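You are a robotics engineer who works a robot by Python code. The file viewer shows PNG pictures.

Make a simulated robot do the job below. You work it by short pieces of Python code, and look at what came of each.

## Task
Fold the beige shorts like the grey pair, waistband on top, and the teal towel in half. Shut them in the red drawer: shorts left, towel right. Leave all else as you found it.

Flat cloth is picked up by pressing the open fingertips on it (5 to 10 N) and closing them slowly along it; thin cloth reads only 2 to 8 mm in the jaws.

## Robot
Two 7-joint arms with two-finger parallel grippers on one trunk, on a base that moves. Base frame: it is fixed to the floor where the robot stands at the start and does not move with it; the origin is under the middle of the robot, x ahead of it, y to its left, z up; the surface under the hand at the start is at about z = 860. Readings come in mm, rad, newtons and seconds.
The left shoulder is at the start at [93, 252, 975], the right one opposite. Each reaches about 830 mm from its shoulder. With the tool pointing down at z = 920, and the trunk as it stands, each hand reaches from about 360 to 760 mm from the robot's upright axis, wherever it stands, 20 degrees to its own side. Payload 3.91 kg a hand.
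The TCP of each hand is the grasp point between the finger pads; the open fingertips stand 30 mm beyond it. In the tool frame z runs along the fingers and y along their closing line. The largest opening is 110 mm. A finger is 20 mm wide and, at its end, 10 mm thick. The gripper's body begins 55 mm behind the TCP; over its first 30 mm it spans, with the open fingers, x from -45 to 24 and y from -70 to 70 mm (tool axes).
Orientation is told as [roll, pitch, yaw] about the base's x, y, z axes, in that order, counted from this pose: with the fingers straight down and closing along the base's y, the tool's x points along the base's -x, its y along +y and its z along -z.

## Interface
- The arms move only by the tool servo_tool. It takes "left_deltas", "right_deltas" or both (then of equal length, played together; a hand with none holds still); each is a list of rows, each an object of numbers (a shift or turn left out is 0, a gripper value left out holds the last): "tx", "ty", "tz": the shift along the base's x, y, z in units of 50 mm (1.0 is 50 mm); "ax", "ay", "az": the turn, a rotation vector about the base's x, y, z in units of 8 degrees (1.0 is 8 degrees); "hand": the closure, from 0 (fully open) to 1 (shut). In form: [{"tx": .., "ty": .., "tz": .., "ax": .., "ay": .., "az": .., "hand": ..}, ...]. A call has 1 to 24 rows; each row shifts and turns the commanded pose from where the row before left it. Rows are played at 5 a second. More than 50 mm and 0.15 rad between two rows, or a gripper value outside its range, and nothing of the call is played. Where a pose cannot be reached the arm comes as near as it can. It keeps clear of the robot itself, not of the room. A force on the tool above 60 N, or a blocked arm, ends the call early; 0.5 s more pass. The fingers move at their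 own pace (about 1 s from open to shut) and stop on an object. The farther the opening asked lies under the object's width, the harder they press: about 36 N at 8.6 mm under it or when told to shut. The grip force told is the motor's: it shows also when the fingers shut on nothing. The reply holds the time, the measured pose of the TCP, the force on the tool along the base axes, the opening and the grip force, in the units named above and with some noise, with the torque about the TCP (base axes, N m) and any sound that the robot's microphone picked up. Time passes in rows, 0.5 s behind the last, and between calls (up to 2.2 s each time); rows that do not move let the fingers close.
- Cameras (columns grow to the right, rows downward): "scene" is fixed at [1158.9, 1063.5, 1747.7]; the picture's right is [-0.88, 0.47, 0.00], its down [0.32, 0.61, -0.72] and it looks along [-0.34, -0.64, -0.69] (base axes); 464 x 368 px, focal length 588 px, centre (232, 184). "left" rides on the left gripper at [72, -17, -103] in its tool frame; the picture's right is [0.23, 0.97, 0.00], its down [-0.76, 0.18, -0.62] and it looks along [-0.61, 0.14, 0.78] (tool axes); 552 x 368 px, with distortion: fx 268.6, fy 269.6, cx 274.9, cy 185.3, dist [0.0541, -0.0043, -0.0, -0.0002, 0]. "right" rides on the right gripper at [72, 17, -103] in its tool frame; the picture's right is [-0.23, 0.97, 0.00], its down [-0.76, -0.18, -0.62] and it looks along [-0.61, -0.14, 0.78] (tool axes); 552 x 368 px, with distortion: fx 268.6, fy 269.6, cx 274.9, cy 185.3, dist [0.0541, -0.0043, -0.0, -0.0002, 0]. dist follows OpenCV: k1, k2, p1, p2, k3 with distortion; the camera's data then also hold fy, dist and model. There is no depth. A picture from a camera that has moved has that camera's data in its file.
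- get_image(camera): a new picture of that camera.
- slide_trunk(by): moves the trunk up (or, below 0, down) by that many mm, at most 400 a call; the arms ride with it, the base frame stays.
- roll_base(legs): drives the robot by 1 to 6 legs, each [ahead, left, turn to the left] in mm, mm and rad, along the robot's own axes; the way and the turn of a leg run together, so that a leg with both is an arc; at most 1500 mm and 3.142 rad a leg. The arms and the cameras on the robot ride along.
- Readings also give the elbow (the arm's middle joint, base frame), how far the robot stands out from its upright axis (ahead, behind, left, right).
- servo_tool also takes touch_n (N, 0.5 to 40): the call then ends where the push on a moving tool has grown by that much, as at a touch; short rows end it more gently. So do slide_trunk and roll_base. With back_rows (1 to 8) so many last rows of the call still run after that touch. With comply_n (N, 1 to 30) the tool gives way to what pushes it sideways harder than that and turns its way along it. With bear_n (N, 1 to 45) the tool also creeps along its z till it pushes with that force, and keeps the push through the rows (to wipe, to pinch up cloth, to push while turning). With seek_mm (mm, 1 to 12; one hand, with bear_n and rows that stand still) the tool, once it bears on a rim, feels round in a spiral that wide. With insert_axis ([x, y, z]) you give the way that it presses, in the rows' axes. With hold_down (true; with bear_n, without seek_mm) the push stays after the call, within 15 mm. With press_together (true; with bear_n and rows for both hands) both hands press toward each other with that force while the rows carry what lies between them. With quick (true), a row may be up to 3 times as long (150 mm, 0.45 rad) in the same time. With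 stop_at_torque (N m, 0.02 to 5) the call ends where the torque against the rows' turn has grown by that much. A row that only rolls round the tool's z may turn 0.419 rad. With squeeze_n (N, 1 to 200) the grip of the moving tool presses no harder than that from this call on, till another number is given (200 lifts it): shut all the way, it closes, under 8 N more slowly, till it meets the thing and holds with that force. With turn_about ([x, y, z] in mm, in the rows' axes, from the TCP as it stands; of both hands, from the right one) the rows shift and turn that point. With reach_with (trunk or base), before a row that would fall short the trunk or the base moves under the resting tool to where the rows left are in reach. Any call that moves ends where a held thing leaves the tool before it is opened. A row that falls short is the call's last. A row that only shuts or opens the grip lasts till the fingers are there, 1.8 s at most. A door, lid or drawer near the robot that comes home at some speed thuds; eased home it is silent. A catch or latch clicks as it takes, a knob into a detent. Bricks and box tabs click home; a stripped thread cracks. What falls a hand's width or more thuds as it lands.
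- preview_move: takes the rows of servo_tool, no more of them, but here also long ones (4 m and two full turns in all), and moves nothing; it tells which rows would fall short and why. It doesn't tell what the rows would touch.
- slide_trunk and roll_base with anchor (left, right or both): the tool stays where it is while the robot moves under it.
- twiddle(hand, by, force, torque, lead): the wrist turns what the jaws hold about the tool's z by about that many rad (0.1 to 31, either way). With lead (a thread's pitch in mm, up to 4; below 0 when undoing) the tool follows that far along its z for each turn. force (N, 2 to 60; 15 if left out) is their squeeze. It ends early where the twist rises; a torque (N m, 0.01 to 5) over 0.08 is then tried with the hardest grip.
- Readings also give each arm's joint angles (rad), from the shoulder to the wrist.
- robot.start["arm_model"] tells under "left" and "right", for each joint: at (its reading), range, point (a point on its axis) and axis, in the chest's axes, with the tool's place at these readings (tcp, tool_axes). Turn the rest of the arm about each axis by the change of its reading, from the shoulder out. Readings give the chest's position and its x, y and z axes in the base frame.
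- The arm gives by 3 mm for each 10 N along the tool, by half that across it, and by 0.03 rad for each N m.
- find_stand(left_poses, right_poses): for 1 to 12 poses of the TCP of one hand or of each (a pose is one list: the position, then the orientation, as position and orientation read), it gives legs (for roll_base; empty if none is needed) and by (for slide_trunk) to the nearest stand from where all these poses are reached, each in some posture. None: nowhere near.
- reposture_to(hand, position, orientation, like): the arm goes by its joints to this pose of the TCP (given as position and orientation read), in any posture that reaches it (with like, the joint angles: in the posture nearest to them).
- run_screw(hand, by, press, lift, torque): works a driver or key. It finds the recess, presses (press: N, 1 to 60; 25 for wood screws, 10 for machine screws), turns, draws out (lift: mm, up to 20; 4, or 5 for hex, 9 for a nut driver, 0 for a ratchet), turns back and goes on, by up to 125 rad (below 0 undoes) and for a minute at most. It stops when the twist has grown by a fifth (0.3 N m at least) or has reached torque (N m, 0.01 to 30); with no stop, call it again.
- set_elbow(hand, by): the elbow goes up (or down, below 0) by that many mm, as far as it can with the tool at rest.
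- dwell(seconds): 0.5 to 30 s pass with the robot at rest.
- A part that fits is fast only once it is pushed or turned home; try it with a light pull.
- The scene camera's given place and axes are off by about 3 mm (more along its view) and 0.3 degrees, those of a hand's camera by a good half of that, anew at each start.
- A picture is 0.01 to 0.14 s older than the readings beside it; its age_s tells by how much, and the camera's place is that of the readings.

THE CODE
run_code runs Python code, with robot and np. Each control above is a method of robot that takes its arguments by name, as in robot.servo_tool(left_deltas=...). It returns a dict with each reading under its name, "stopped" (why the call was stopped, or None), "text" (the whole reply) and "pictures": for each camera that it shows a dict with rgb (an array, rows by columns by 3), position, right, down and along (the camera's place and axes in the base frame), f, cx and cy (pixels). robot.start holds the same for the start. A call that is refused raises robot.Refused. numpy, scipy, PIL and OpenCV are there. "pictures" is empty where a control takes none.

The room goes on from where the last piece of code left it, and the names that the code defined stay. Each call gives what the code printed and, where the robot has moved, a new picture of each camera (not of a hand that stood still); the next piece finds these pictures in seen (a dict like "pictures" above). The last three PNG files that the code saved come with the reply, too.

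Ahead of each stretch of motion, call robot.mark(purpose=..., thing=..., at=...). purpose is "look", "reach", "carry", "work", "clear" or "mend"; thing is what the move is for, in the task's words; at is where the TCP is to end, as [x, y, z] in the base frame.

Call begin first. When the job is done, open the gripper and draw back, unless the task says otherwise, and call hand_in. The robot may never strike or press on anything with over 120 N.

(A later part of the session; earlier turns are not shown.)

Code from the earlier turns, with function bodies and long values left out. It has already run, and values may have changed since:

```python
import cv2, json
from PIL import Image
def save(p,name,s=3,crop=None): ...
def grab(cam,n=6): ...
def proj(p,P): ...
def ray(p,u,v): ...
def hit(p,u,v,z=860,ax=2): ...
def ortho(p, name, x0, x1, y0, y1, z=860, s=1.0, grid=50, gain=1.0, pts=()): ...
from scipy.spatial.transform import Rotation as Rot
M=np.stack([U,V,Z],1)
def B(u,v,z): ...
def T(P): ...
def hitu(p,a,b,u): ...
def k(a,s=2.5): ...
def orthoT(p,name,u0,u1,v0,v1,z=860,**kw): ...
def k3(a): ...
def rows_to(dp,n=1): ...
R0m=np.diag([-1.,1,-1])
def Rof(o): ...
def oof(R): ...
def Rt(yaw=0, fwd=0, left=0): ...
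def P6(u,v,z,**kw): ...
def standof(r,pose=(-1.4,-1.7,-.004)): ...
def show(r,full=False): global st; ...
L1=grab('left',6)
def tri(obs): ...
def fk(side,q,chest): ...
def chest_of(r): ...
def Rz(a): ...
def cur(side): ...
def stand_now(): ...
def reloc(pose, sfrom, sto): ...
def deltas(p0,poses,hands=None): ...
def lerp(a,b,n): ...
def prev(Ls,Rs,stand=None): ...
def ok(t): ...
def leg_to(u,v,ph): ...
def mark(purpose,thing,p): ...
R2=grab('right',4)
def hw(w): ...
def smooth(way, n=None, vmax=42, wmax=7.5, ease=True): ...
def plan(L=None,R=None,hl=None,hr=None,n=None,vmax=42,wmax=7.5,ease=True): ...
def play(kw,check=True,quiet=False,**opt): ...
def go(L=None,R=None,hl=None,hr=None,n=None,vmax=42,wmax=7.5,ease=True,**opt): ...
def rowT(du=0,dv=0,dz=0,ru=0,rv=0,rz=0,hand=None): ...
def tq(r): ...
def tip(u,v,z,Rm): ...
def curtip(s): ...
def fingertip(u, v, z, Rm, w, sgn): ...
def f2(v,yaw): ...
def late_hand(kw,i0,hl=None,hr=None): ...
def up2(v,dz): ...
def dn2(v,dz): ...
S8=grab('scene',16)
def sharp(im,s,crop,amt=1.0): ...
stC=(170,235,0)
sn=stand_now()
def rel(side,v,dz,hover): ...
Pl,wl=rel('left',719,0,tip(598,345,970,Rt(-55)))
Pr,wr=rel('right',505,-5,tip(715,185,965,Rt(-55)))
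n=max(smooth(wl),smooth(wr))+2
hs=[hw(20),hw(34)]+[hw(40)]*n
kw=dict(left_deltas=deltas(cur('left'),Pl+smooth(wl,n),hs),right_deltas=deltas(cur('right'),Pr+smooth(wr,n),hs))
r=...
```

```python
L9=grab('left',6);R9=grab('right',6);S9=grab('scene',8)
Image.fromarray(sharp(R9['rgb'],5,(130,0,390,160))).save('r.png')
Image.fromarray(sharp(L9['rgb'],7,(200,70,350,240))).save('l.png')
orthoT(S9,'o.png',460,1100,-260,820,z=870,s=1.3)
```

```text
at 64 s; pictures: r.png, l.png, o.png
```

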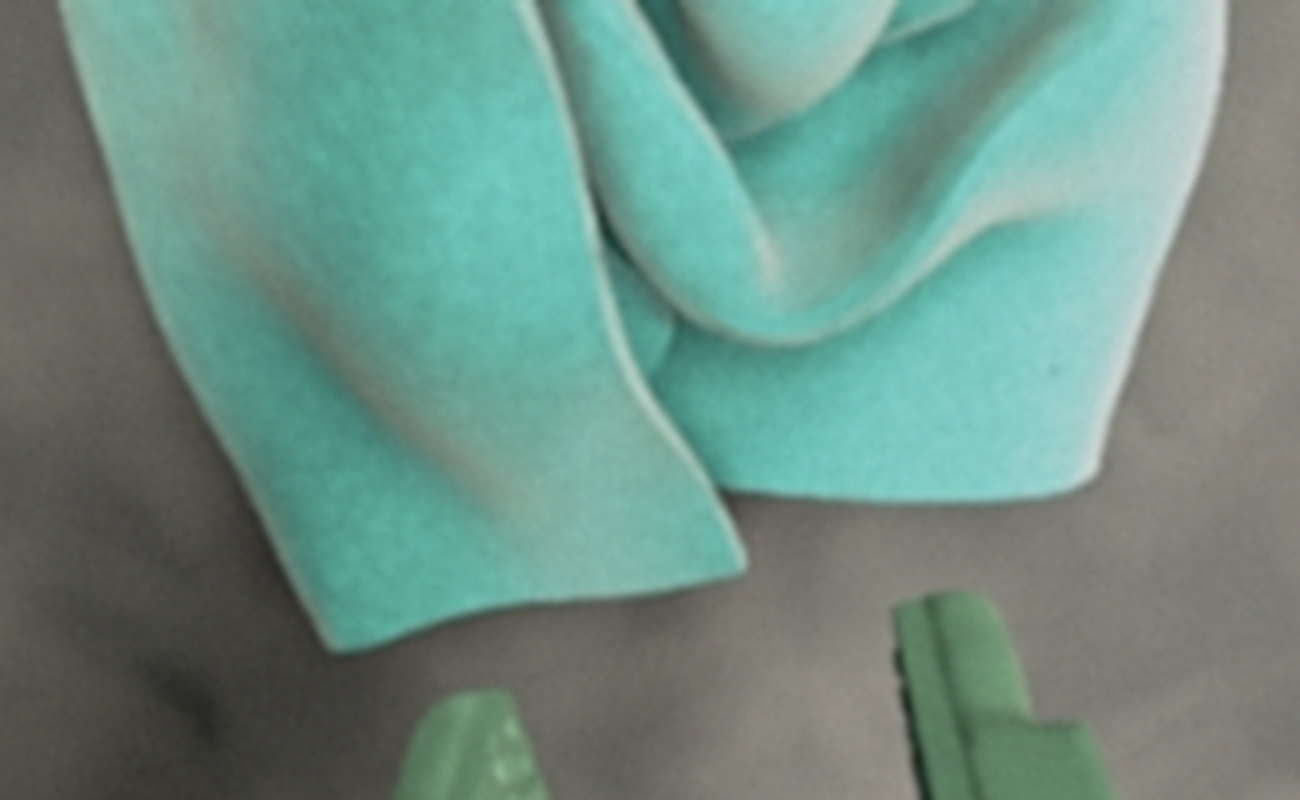

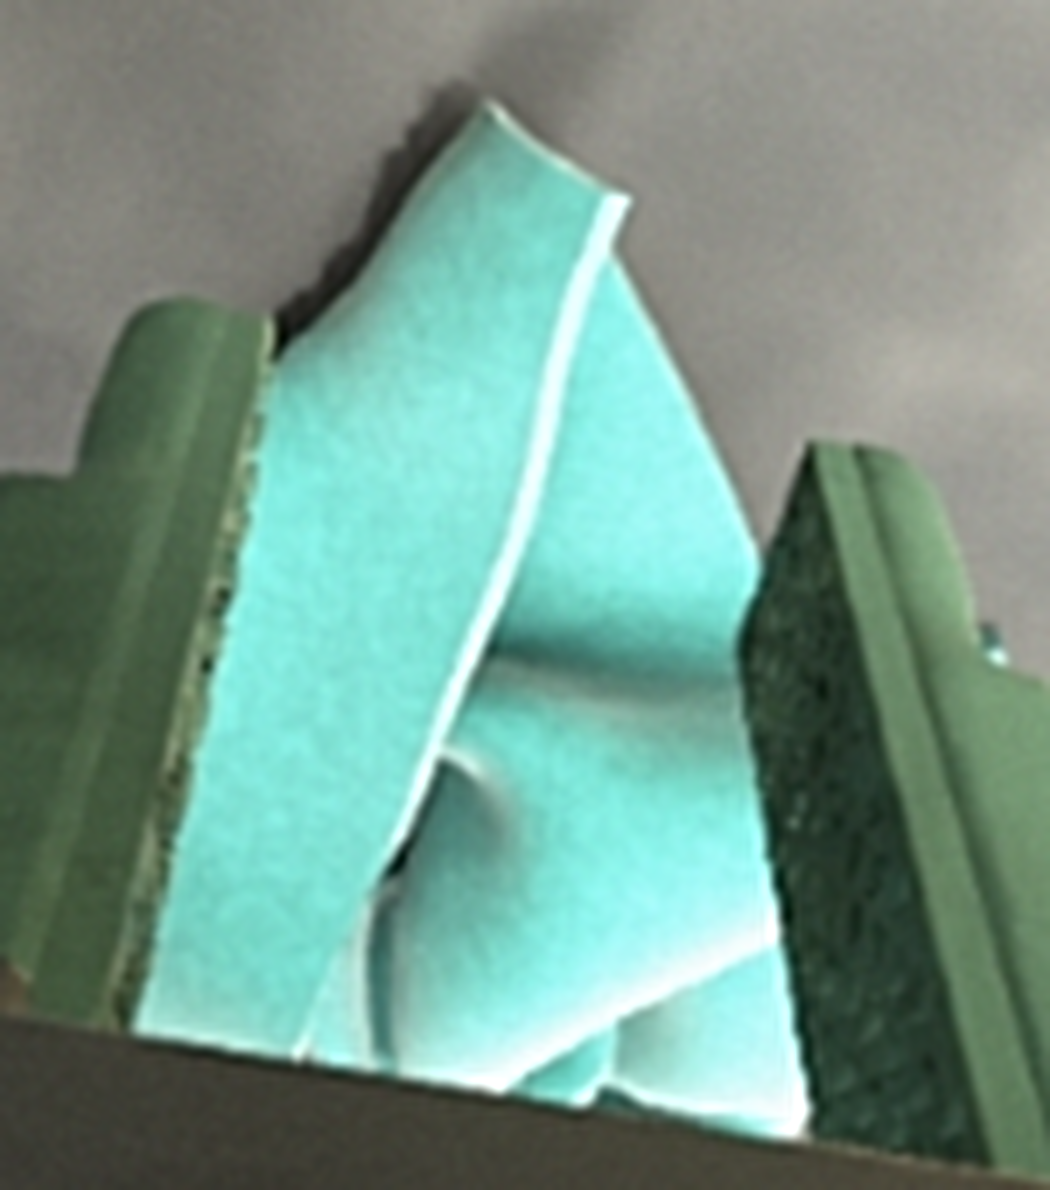

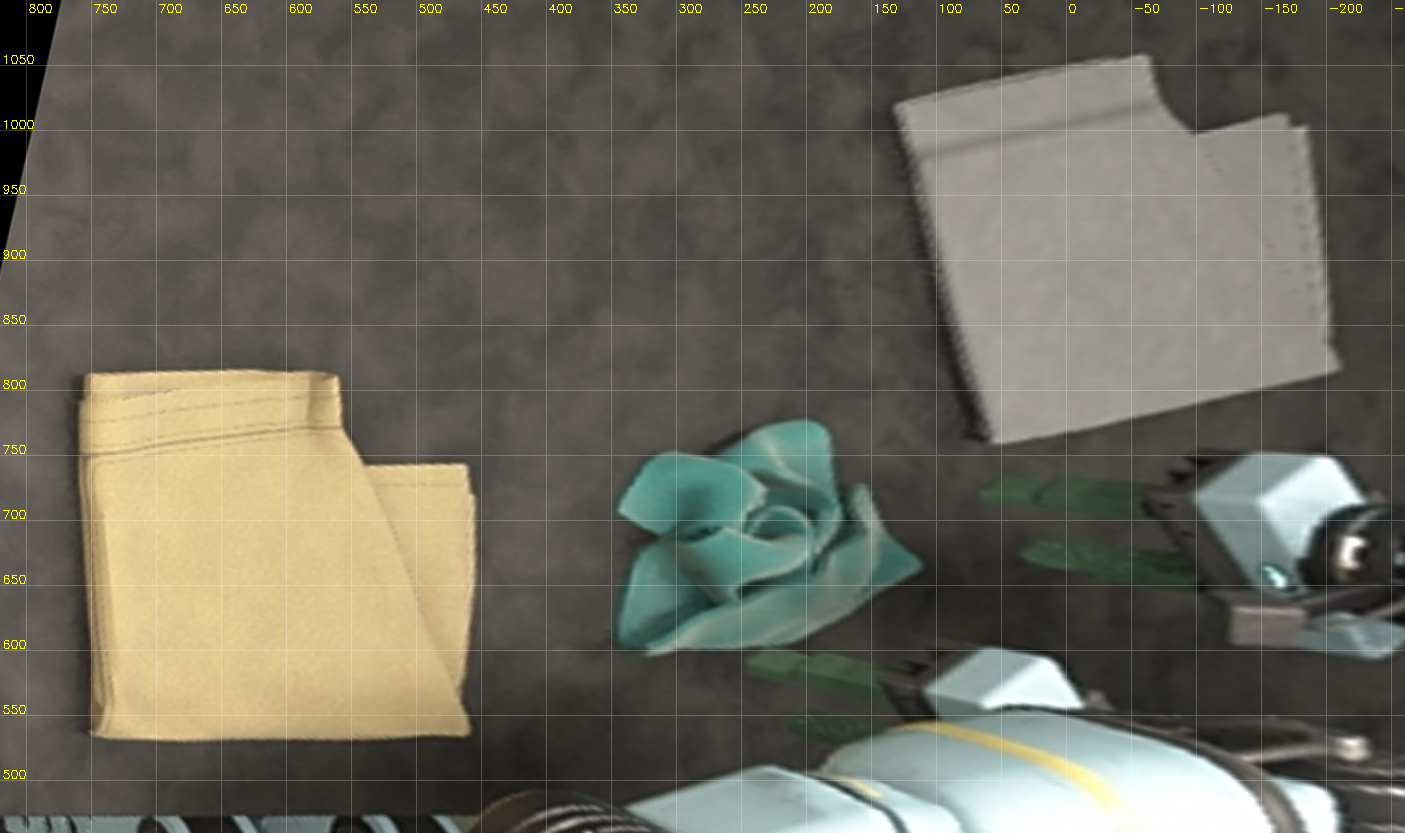

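```python
def z_(p,a,b,s,o): return (p,o[0]+k(a,s),o[1]+k(b,s))
sc=lambda a,b:z_(S8,a,b,12,(148,92))
r9=lambda a,b:z_(R9,a,b,5,(130,0))
l9=lambda a,b:z_(L9,a,b,7,(200,70))
l1=lambda a,b:z_(L1,a,b,5,(20,95))
r2=lambda a,b:z_(R2,a,b,6,(0,0))
print('C',tri([sc(303,262),r9(745,568)]))
print("C'",tri([sc(565,95),r9(335,650)]),tri([l1(80,185),r9(335,650)]))
print('B',tri([sc(1072,690),l9(620,200)]),tri([l1(1075,428),l9(612,197)]))
print("B'",tri([l1(1072,325),l9(487,100)]))
print('far lobe',tri([sc(95,410),r9(1098,475)]))
# free edge: match along epipolar lines between scene polyline and hand polylines
def polytri(A,Bs):
    out=[]
    for a in A:
        best=None
        for i in range(len(Bs)-1):
            for t in np.linspace(0,1,25):
                b=(Bs[i][0],Bs[i][1]*(1-t)+Bs[i+1][1]*t,Bs[i][2]*(1-t)+Bs[i+1][2]*t)
                X,e=tri([a,b])
                if best is None or e[0]<best[1]: best=(X,e[0])
        out.append(best)
    return out
edgeS=[sc(*p) for p in [(303,262),(400,250),(480,222),(530,258),(575,295),(665,298),(740,385),(830,480),(920,572),(1000,630),(1072,690)]]
for x in polytri([r9(*p) for p in [(700,470),(650,405),(612,330),(590,220),(565,100),(525,0)]],edgeS): print('R',x)
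for x in polytri([l9(*p) for p in [(595,260),(560,350),(530,490),(480,640),(430,770),(380,880)]],edgeS): print('L',x)
```

```text
C (array([726.6, 164.6, 875.3]), [1.9, 1.9])
C' (array([664.7, 126. , 881. ]), [2.3, 2.3]) (array([662.9, 129.8, 885.9]), [0.6, 0.6])
B (array([609.3, 353.2, 894.7]), [1.9, 1.9]) (array([605.2, 354.8, 901.3]), [0.7, 0.7])
B' (array([594.5, 345.7, 874.6]), [0.6, 0.6])
far lobe (array([774.9, 201.1, 873.4]), [1.1, 1.1])
R (array([709.3, 183.7, 890.7]), 0.1)
R (array([698.5, 192.9, 900.5]), 0.2)
R (array([690.1, 200.3, 900.4]), 0.1)
R (array([683.1, 211.5, 898.8]), 0.1)
R (array([676.2, 223.6, 902.6]), 0.0)
R (array([669.2, 231.8, 907.1]), 0.0)
L (array([611.3, 347.4, 893.2]), 0.0)
L (array([616.5, 337.4, 893.9]), 0.0)
L (array([626.4, 323.5, 897. ]), 0.0)
L (array([636.8, 305.4, 900.1]), 0.1)
L (array([645.1, 288.6, 903.7]), 0.2)
L (array([652.6, 271.9, 906.5]), 0.1)
at 64 s; pictures: none, as the robot has not moved
```

```python
sideS=[sc(*p) for p in [(303,262),(380,228),(470,195),(520,140),(565,95)]]
for x in polytri([r9(*p) for p in [(690,582),(620,595),(530,602),(450,617),(400,635)]],sideS): print('side',x)
print('lower edge',[T(hit(*r9(*p),864)) for p in[(722,488),(850,500),(1000,500)]])
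def Rw_(az,tilt,roll=0):
    # fingers lean by tilt toward the azimuth az (deg from +v, turning left); jaws close in that vertical plane
    return M@Rz(np.radians(az))@Rot.from_rotvec([np.radians(tilt),0,0]).as_matrix()@Rz(np.radians(roll))@R0m
RC=Rw_(25,38)
dC=np.array([-np.sin(np.radians(25)),np.cos(np.radians(25)),0])
preC=fingertip(*(np.array([714,157,905])-30*dC),RC,40,-1)
print(preC[0])
mark('reach','teal towel',(604,337,909))
go(L=[tip(604,337,925,Rt(-60))],R=[preC],hl=hw(46),hr=hw(40))
L10=grab('left',6);R10=grab('right',6)
Image.fromarray(sharp(R10['rgb'],3,(60,0,460,240))).save('r.png')
Image.fromarray(sharp(L10['rgb'],5,(170,40,380,240))).save('l.png')
```

```text
side (array([716.4, 160.2, 877.2]), 0.1)
side (array([706.5, 151.6, 873.5]), 0.2)
side (array([692., 143., 871.]), 0.1)
side (array([679.7, 139.5, 880.1]), 0.1)
side (array([672.4, 134.8, 883.4]), 0.0)
lower edge [array([717.4, 172.9, 864. ]), array([739.2, 179.4, 864. ]), array([763.9, 189.3, 864. ])]
[726.2 130.9 944. ]
t 67.0 base [170.7 244.4] -0.3 chest z 1149.9
  left [603.7 337.4 955.2] zdir [0.0, -0.0, -1.0] ydir [0.87, 0.5, 0.0] F [-0.1  0.3 -0.1] w 45.9 g 0.0 q [1.916, 0.534, -1.424, 1.977, 1.51, -1.686, 0.389]
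  right [725.8 131.5 943.7] zdir [-0.26, 0.56, -0.78] ydir [-0.33, 0.71, 0.62] F [-0.8  0.1  0.4] w 40.5 g 0.1 q [1.714, 0.506, -1.166, 1.283, -1.265, 1.531, -2.85]
  > left joints allow a turn about the tool's z of: [3.316, -2.618]
  > right joints allow a turn about the tool's z of: [6.283, -0.175]
at 67 s; pictures: scene, right, left, r.png, l.png
```

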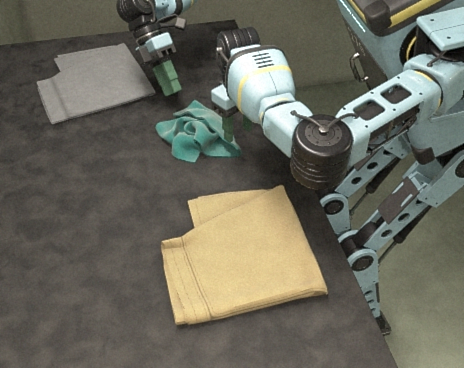

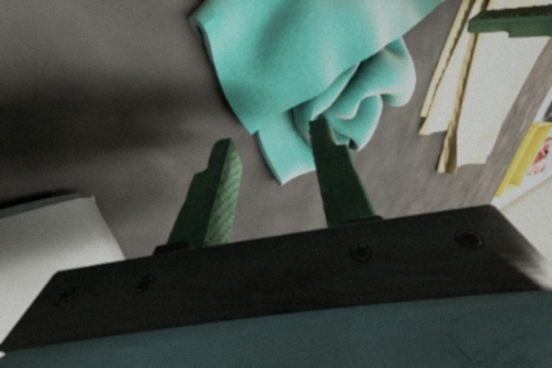

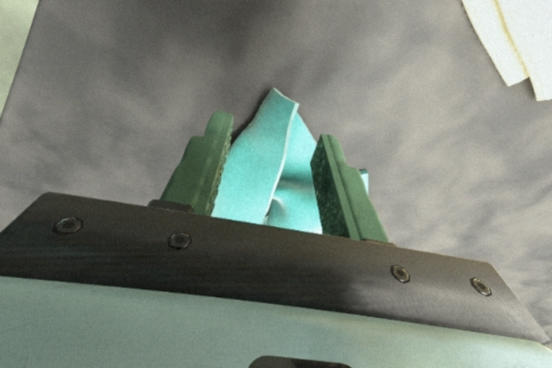

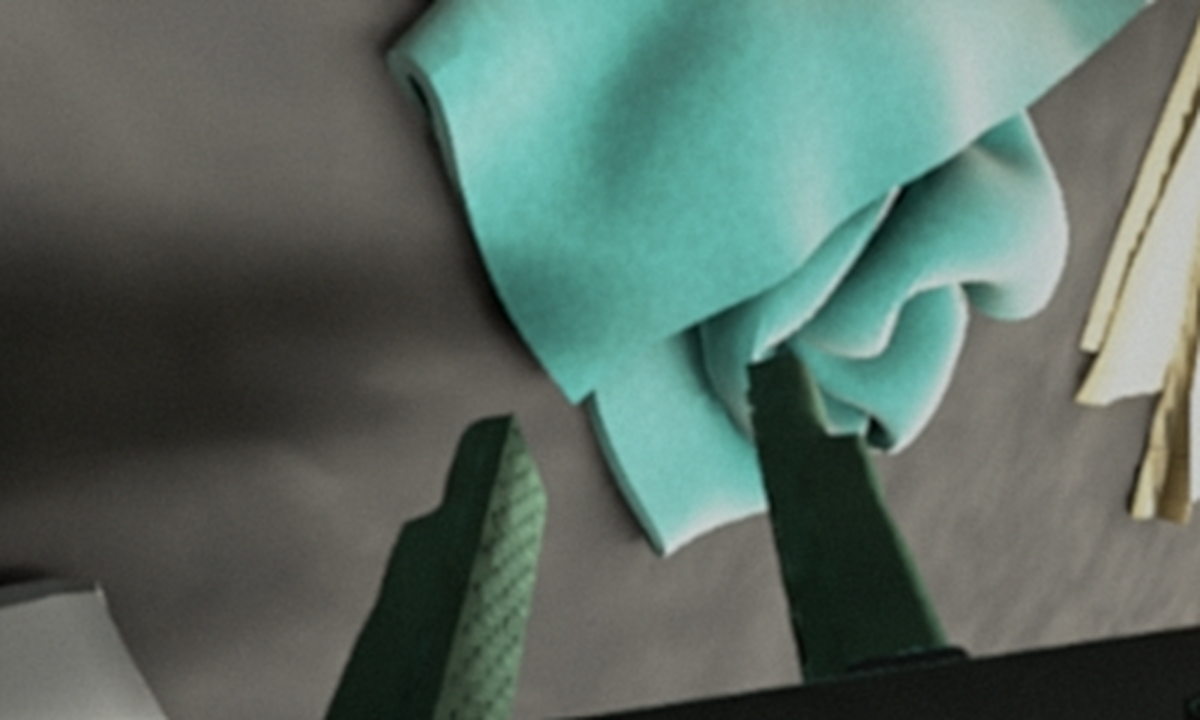

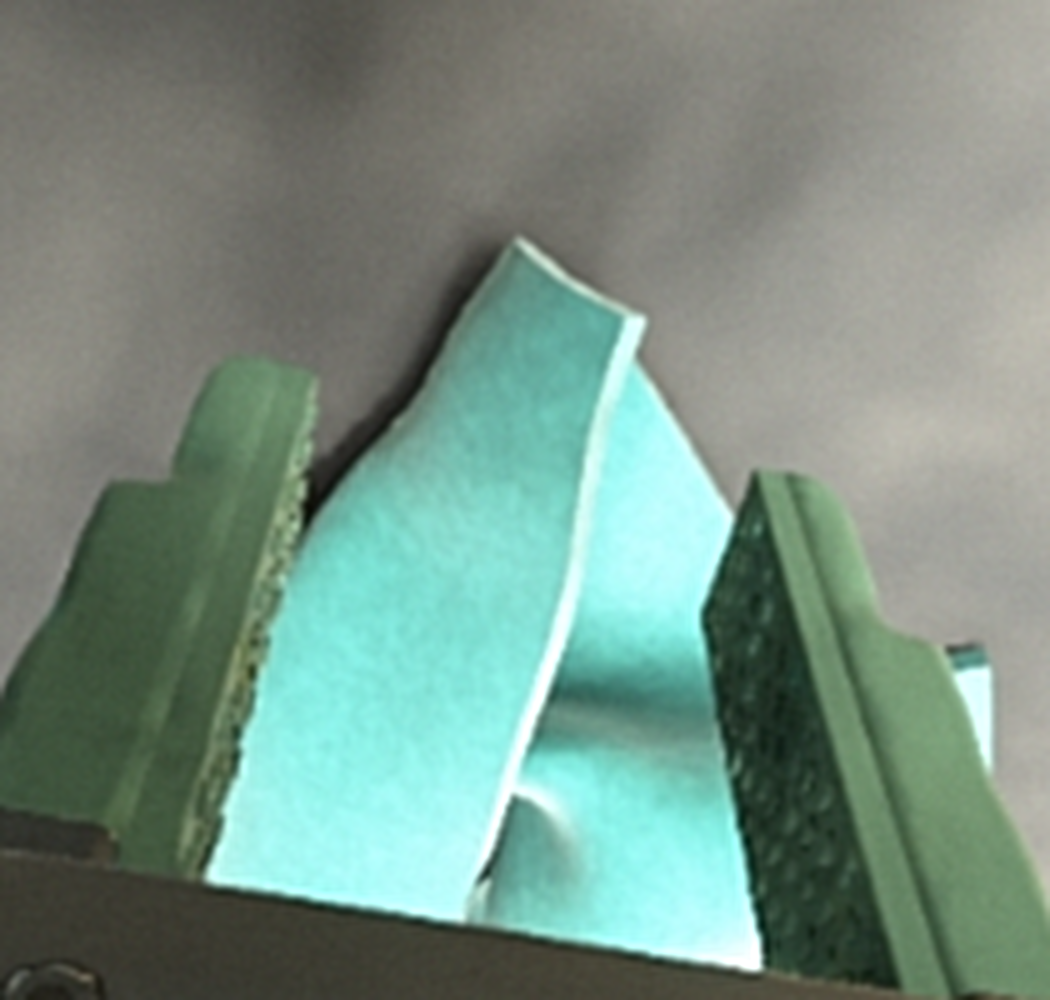

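```python
r10=lambda a,b:z_(R10,a,b,3,(60,0))
l10=lambda a,b:z_(L10,a,b,5,(170,40))
print('C',tri([r9(745,568),r10(576,402)]))
print("C'",tri([r9(335,650),r10(405,55)]))
print('lobe',tri([r9(1098,475),r10(665,548)]))
side10=[r10(*p) for p in [(576,402),(540,355),(500,295),(470,215),(450,140),(425,70)]]
for x in polytri([r9(*p) for p in [(690,582),(620,595),(530,602),(450,617)]],side10): print('side',x)
free10=[r10(*p) for p in [(576,402),(620,372),(690,328),(790,272),(850,220),(900,185),(1020,110)]]
for x in polytri([r9(*p) for p in [(725,520),(700,470),(650,405),(612,330),(590,220)]],free10): print('free',x)
low10=[r10(*p) for p in [(597,393),(605,440),(630,495),(665,548)]]
for x in polytri([r9(*p) for p in [(760,492),(850,500),(1000,500)]],low10): print('lower',x)
print('B',tri([l9(615,197),l10(632,316)]),tri([l1(1075,428),l10(626,314)]),tri([l1(1072,325),l10(518,238)]))
print('grey corner',tri([(R9,268,198),r10(97,588)]))
```

```text
C (array([725.4, 164.7, 873.7]), [0.4, 0.4])
C' (array([662. , 122.3, 874.3]), [0.3, 0.3])
lobe (array([772.8, 201.7, 872.2]), [1.5, 1.5])
side (array([717.3, 157.6, 871.1]), 0.0)
side (array([706.7, 149.3, 868.5]), 0.1)
side (array([692. , 141.2, 867.3]), 0.0)
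side (array([679.3, 134.5, 870.5]), 0.0)
free (array([717.9, 173.1, 878.3]), 0.1)
free (array([710.2, 181.4, 884.2]), 0.1)
free (array([698.5, 191.5, 895.9]), 0.1)
free (array([690. , 201. , 902.7]), 0.0)
free (array([683.1, 212.1, 901.6]), 0.0)
lower (array([724.5, 175.6, 866.8]), 1.1)
lower (array([738.7, 180.1, 866.1]), 0.1)
lower (array([760.7, 192. , 873.8]), 0.1)
B (array([610.2, 351.9, 884.1]), [0.0, 0.0]) (array([604.6, 354.9, 901.5]), [1.1, 1.1]) (array([595.2, 345.9, 873.6]), [0.6, 0.6])
grey corner (array([755.1,  65.1, 870.7]), [2.1, 2.1])
at 67 s; pictures: none, as the robot has not moved
```

```python
az=27;RC=Rw_(az,44);dC=np.array([-np.sin(np.radians(az)),np.cos(np.radians(az)),0])
EC=np.array([716.5,157.5,0])
def padend(s,z,w): 
    P=EC+s*dC+[0,0,z]
    return (P-30*T(RC[:,2])+(w/2)*T(RC[:,1]),RC)
go(L=[tip(604,337,880,Rt(-60))],R=[padend(-9,872,60)],hr=hw(60),vmax=20,quiet=True)
r=robot.servo_tool(right_deltas=[rowT(dz=-2)]*7,touch_n=2.5);show(r)
p,Rm=cur('right');print('pad end',p+30*T(Rm[:,2])-30*T(Rm[:,1]))
L11=grab('left',4);R11=grab('right',4)
Image.fromarray(sharp(R11['rgb'],4,(100,20,400,240))).save('r.png')
Image.fromarray(sharp(L11['rgb'],5,(170,40,380,240))).save('l.png')
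```

```text
STOPPED: stopped in row 6 (right hand): the force on the tool changed by as much as was asked; the commanded pose now lies on the row's line, as far along as the tool got
t 70.5 base [170.7 244.4] -0.3 chest z 1149.9
  left [604.  337.  909.7] zdir [-0.0, 0.0, -1.0] ydir [0.87, 0.5, -0.0] F [-0.1  0.2  0.2] w 45.9 g 0.1 q [1.838, 0.532, -1.475, 1.962, 1.421, -1.632, 0.372]
  right [720.  149.5 906.2] zdir [-0.31, 0.62, -0.72] ydir [-0.33, 0.64, 0.69] F [-0.5 -0.   0.9] w 60.2 g 0.1 q [1.632, 0.457, -1.154, 1.211, -1.236, 1.503, -2.955]
  > right joints allow a turn about the tool's z of: [6.283, 0.0]
  > stopped in row 6 (right hand): the force on the tool changed by as much as was asked; the commanded pose now lies on the row's line, as far along as the tool got
pad end [720.4 148.7 863.8]
at 70 s; pictures: scene, right, left, r.png, l.png
```

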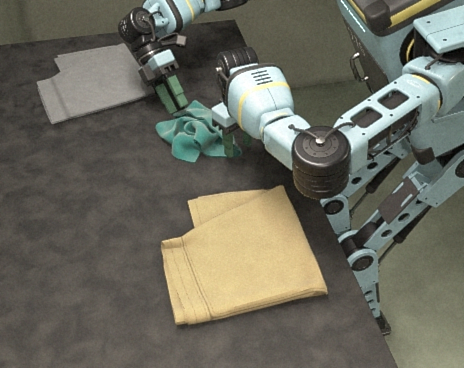

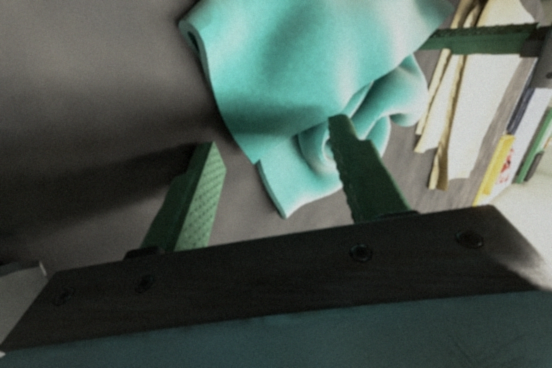

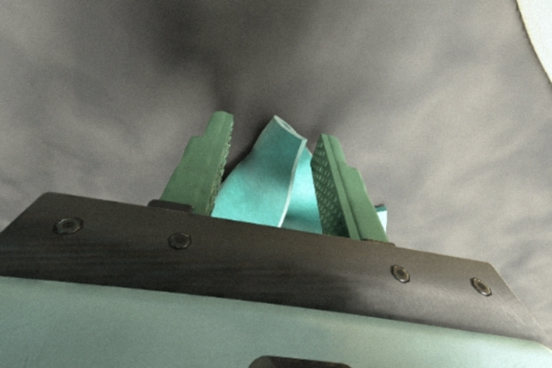

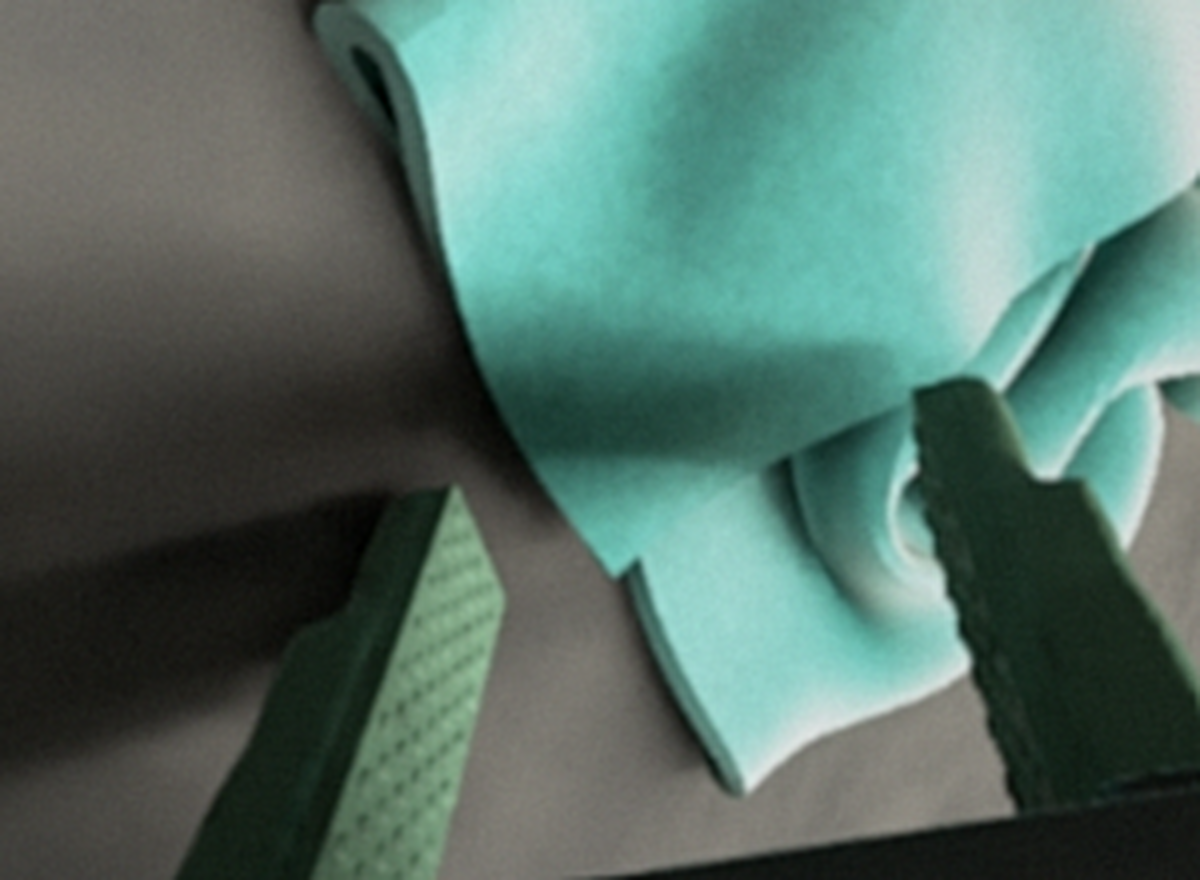

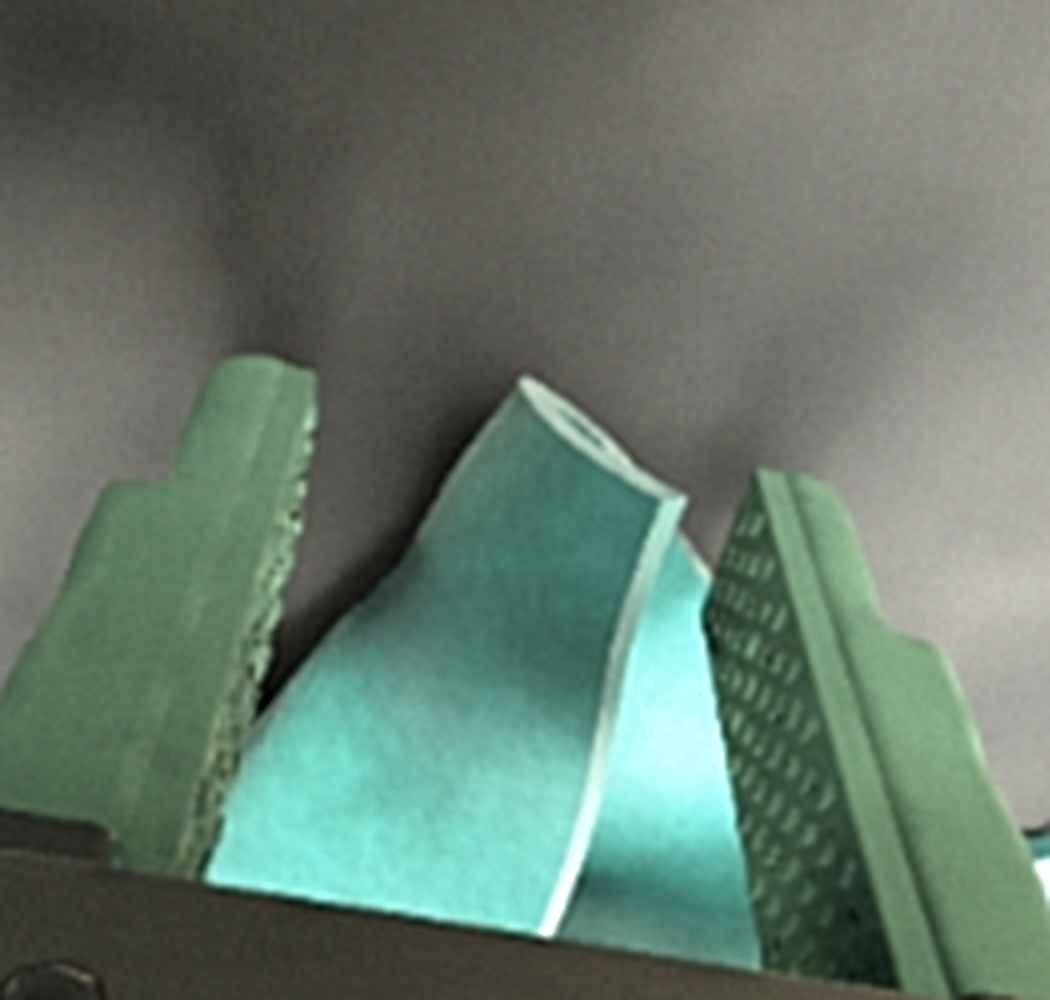

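```python
r11=lambda a,b:z_(R11,a,b,4,(100,20))
l11=lambda a,b:z_(L11,a,b,5,(170,40))
print('B',tri([l9(617,197),l10(635,316),l11(674,499)]),tri([l1(1075,428),l11(664,499)]))
print("B'",tri([l9(487,100),l10(518,238),l11(523,378)]))
print('C',tri([r9(745,568),r10(576,402),r11(616,577)]),tri([r10(576,402),r11(616,577)]))
p,Rm=cur('right');X,Y,Zt=[T(Rm[:,i]) for i in range(3)]
for sx in(-10,10): print(proj(R11,B(*(p+30*Zt-30*Y+sx*X))),(100+455/4,20+487/4),(100+505/4,20+603/4))
p,Rm=cur('left');X,Y,Zt=[T(Rm[:,i]) for i in range(3)]
for sx in(-10,10): print(proj(L11,B(*(p+30*Zt+23*Y+sx*X))),(170+757/5,40+470/5),(170+702/5,40+610/5))
```

```text
B (array([606.2, 355.4, 897.8]), [0.4, 0.2, 0.4]) (array([605.9, 355. , 899.6]), [1.0, 1.0])
B' (array([595.5, 345.4, 870. ]), [0.5, 0.1, 0.4])
C (array([725.6, 164.6, 873.6]), [0.6, 0.2, 0.4]) (array([726.1, 165. , 873.1]), [0.2, 0.2])
[228.4 166.4] (213.75, 141.75) (226.25, 170.75)
[216.4 137.3] (213.75, 141.75) (226.25, 170.75)
[307.9 164.8] (321.4, 134.0) (310.4, 162.0)
[319.  135.2] (321.4, 134.0) (310.4, 162.0)
at 70 s; pictures: none, as the robot has not moved
```

```python
P=[padend(s,z,60) for s,z in [(-4,864.3),(1,864.3),(6,864.3),(10,865.5),(14,869)]]
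play(dict(right_deltas=deltas(cur('right'),P)))
R12=grab('right',4)
Image.fromarray(sharp(R12['rgb'],4,(100,20,400,240))).save('r.png')
```

```text
t 71.9 base [170.7 244.5] -0.3 chest z 1149.9
  left [604.1 337.  909.7] zdir [-0.0, 0.0, -1.0] ydir [0.87, 0.5, -0.0] F [-0.1  0.2  0.1] w 45.9 g 0.2 q [1.838, 0.532, -1.475, 1.962, 1.421, -1.632, 0.372]
  right [709.1 170.7 911.2] zdir [-0.31, 0.62, -0.72] ydir [-0.33, 0.64, 0.69] F [-0.5 -0.   0.4] w 60.2 g 0.2 q [1.628, 0.443, -1.157, 1.271, -1.248, 1.471, -2.89]
  > right joints allow a turn about the tool's z of: [6.283, 0.0]
at 72 s; pictures: scene, right, r.png
```

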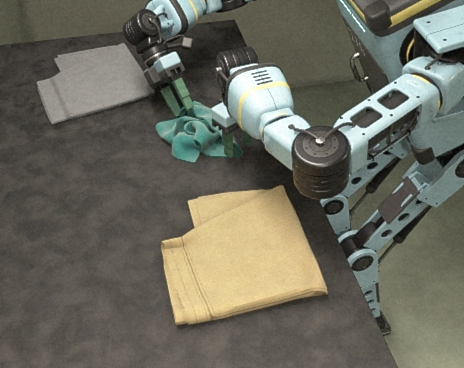

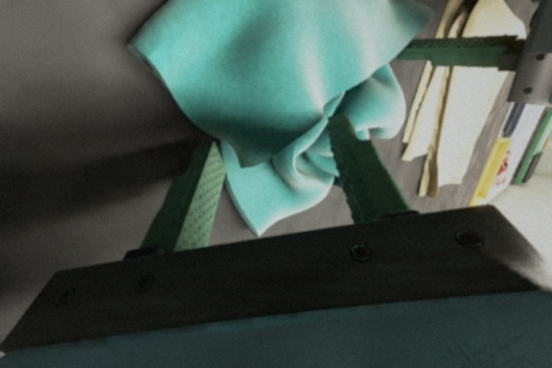

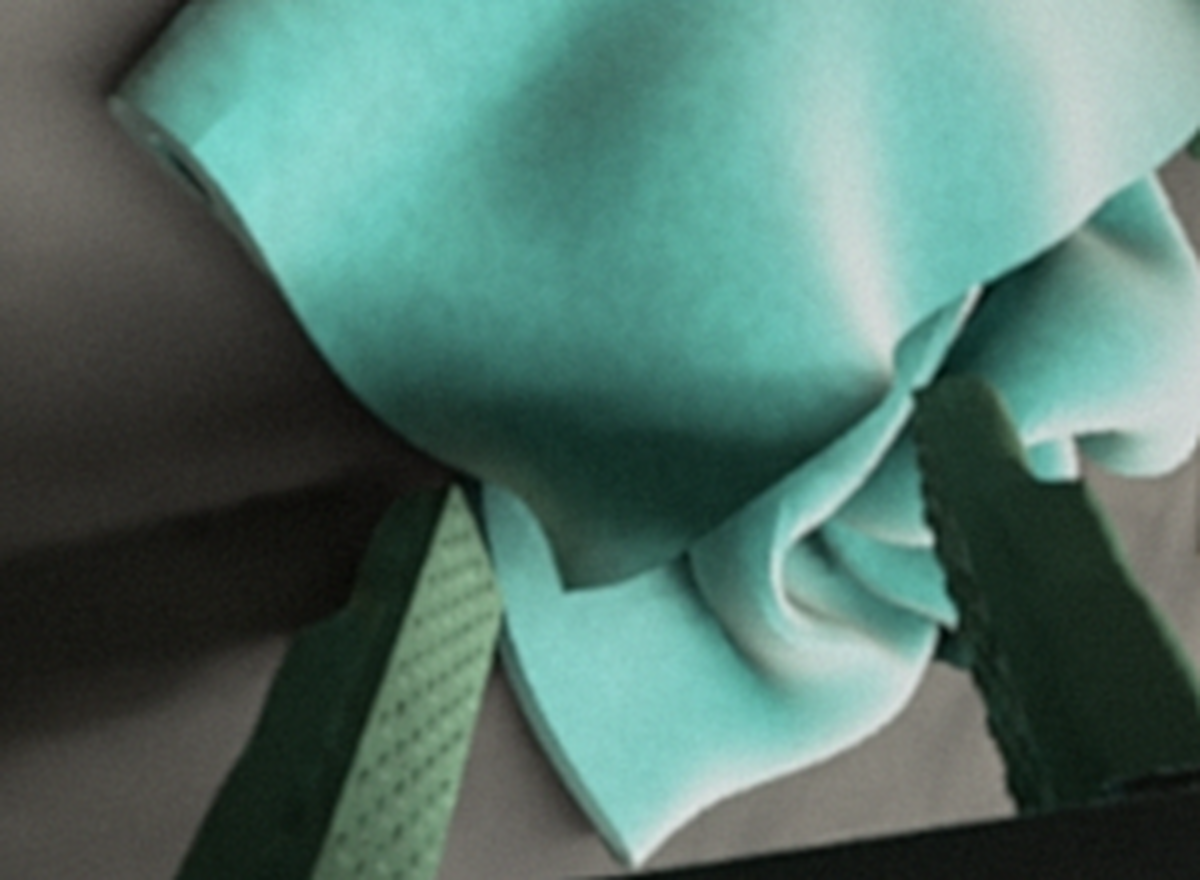

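```python
S12=grab('scene',12);L12=grab('left',4)
im=sharp(S12['rgb'],14,(150,80,235,150))
p,Rm=cur('right');X,Y,Zt=[T(Rm[:,i]) for i in range(3)]
for sy in(-30,30):
  for sx in(-10,10):
    q=proj(S12,B(*(p+30*Zt+sy*Y+sx*X)));cv2.circle(im,(int((q[0]-150+.5)*14),int((q[1]-80+.5)*14)),5,(255,0,0),1)
r12=lambda a,b:z_(R12,a,b,4,(100,20))
for (a,b),col in [((565,590),(255,255,0)),((470,475),(255,0,255)),((790,480),(0,0,255))]:
    for z in (865,875,885,895,905,915):
        q=proj(S12,hit(*r12(a,b),z));cv2.circle(im,(int((q[0]-150+.5)*14),int((q[1]-80+.5)*14)),3,col,-1)
Image.fromarray(im).save('s.png')
Image.fromarray(sharp(L12['rgb'],5,(170,100,380,260))).save('l.png')
```

```text
at 72 s; pictures: s.png, l.png
```

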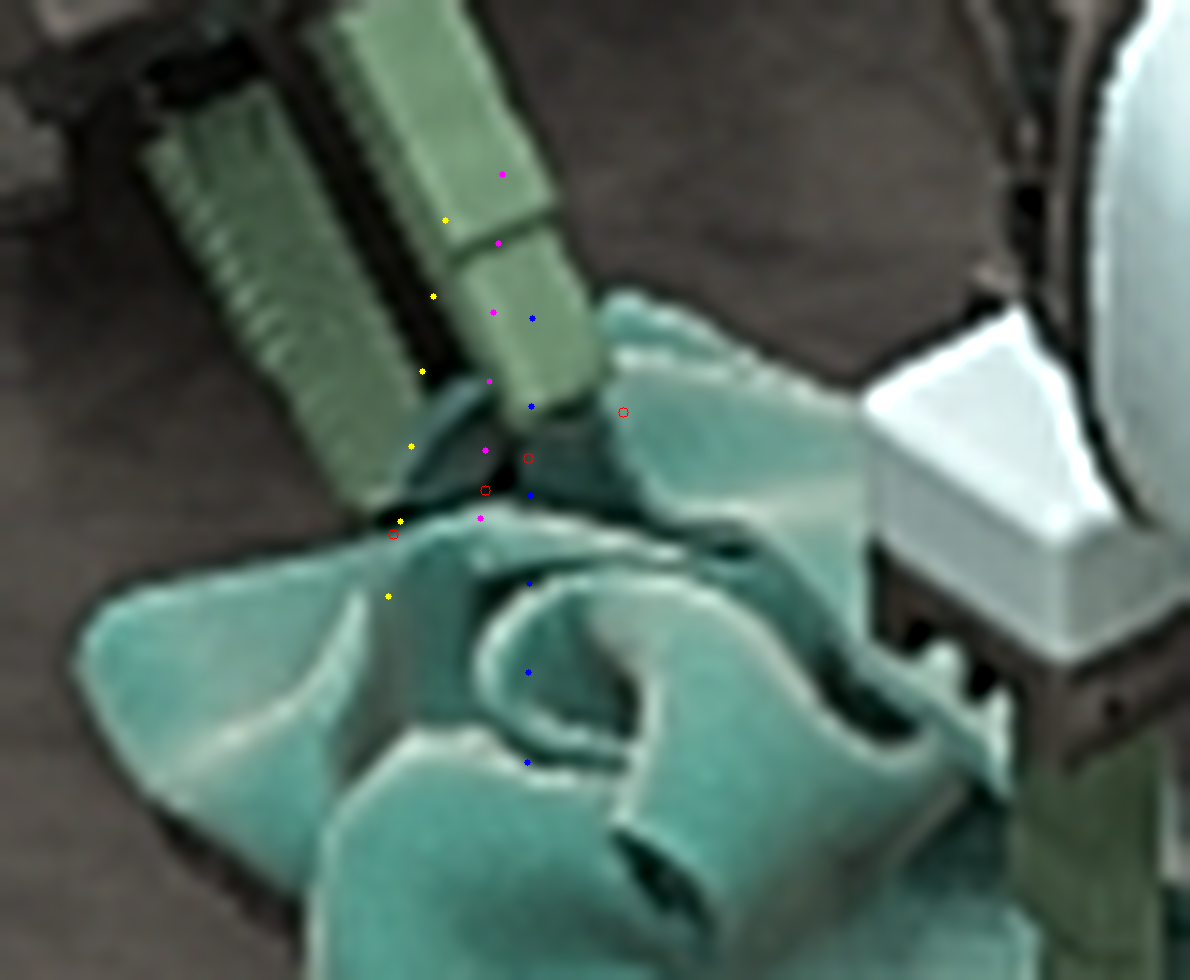

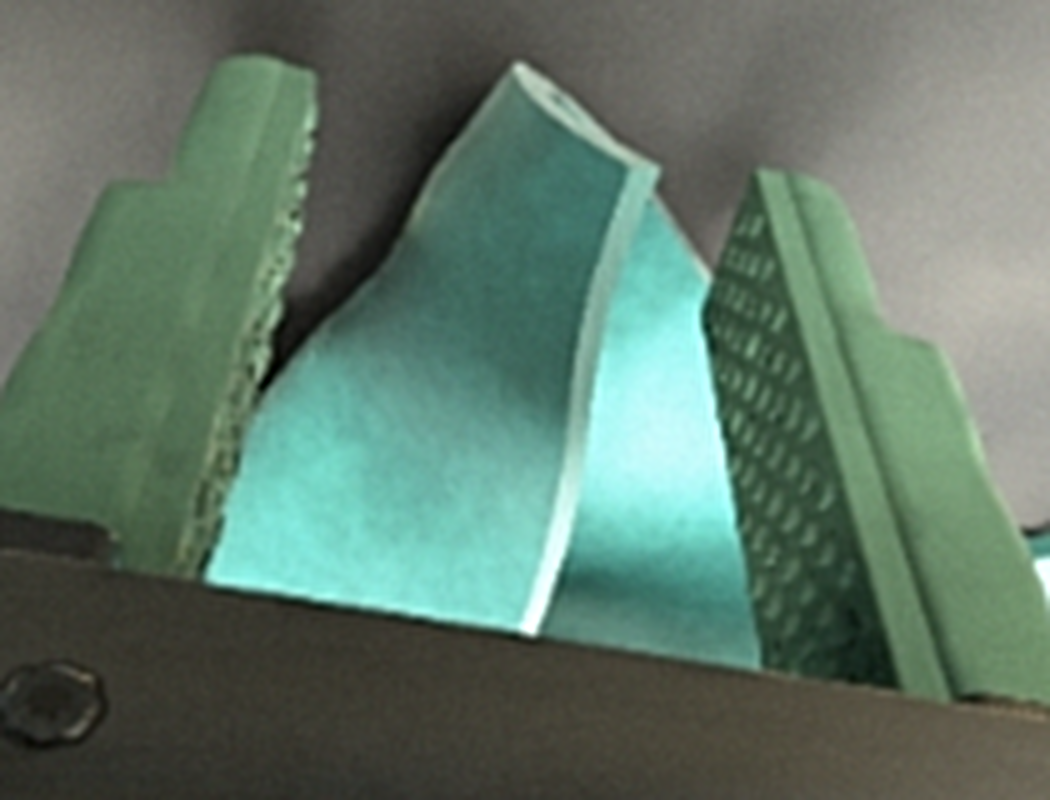

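```python
print([T(hit(*r12(a,b),z)) for a,b,z in[(565,590,875),(790,480,905),(470,475,868)]])
Xc=T(RC[:,0])
def pe(s,z,w,x):
    a=padend(s,z,w);return (a[0]+x*Xc,RC)
ws=[60,60,52,44,36,28,20,12,4,4,4]
P=[pe(14,869,w,min(8,4*(i+1))) for i,w in enumerate(ws)]
hr=[hw(w) for w in ws[:8]]+[1,1,1]
hl=[hw(w) for w in (46,46,46,39,32,25,18,11)]+[1,1,1]
Lp=[tip(604,337.5,878,Rt(-60))]*len(ws)
mark('work','teal towel',P[-1][0])
play(dict(left_deltas=deltas(cur('left'),Lp,hl),right_deltas=deltas(cur('right'),P,hr)))
L13=grab('left',4);R13=grab('right',4)
Image.fromarray(sharp(R13['rgb'],5,(150,50,400,240))).save('r.png')
Image.fromarray(sharp(L13['rgb'],5,(170,60,380,240))).save('l.png')
```

```text
[array([717.6, 179.2, 875. ]), array([695. , 191.7, 905. ]), array([701.5, 166.4, 868. ])]
t 74.5 base [170.7 244.5] -0.3 chest z 1149.9
  left [604.1 337.2 908.4] zdir [-0.0, -0.0, -1.0] ydir [0.87, 0.5, -0.0] F [ 0.6 -1.6  0.4] w 3.7 g 12.3 q [1.836, 0.534, -1.475, 1.96, 1.417, -1.63, 0.37]
  right [712.5 149.5 892. ] zdir [-0.32, 0.62, -0.72] ydir [-0.33, 0.64, 0.7] F [-1.3  2.1  0.8] w 4.1 g 36.1 q [1.597, 0.471, -1.152, 1.239, -1.246, 1.478, -2.96]
  > left joints allow a turn about the tool's z of: [3.316, -2.618]
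  > right joints allow a turn about the tool's z of: [6.283, 0.0]
at 75 s; pictures: scene, right, left, r.png, l.png
```

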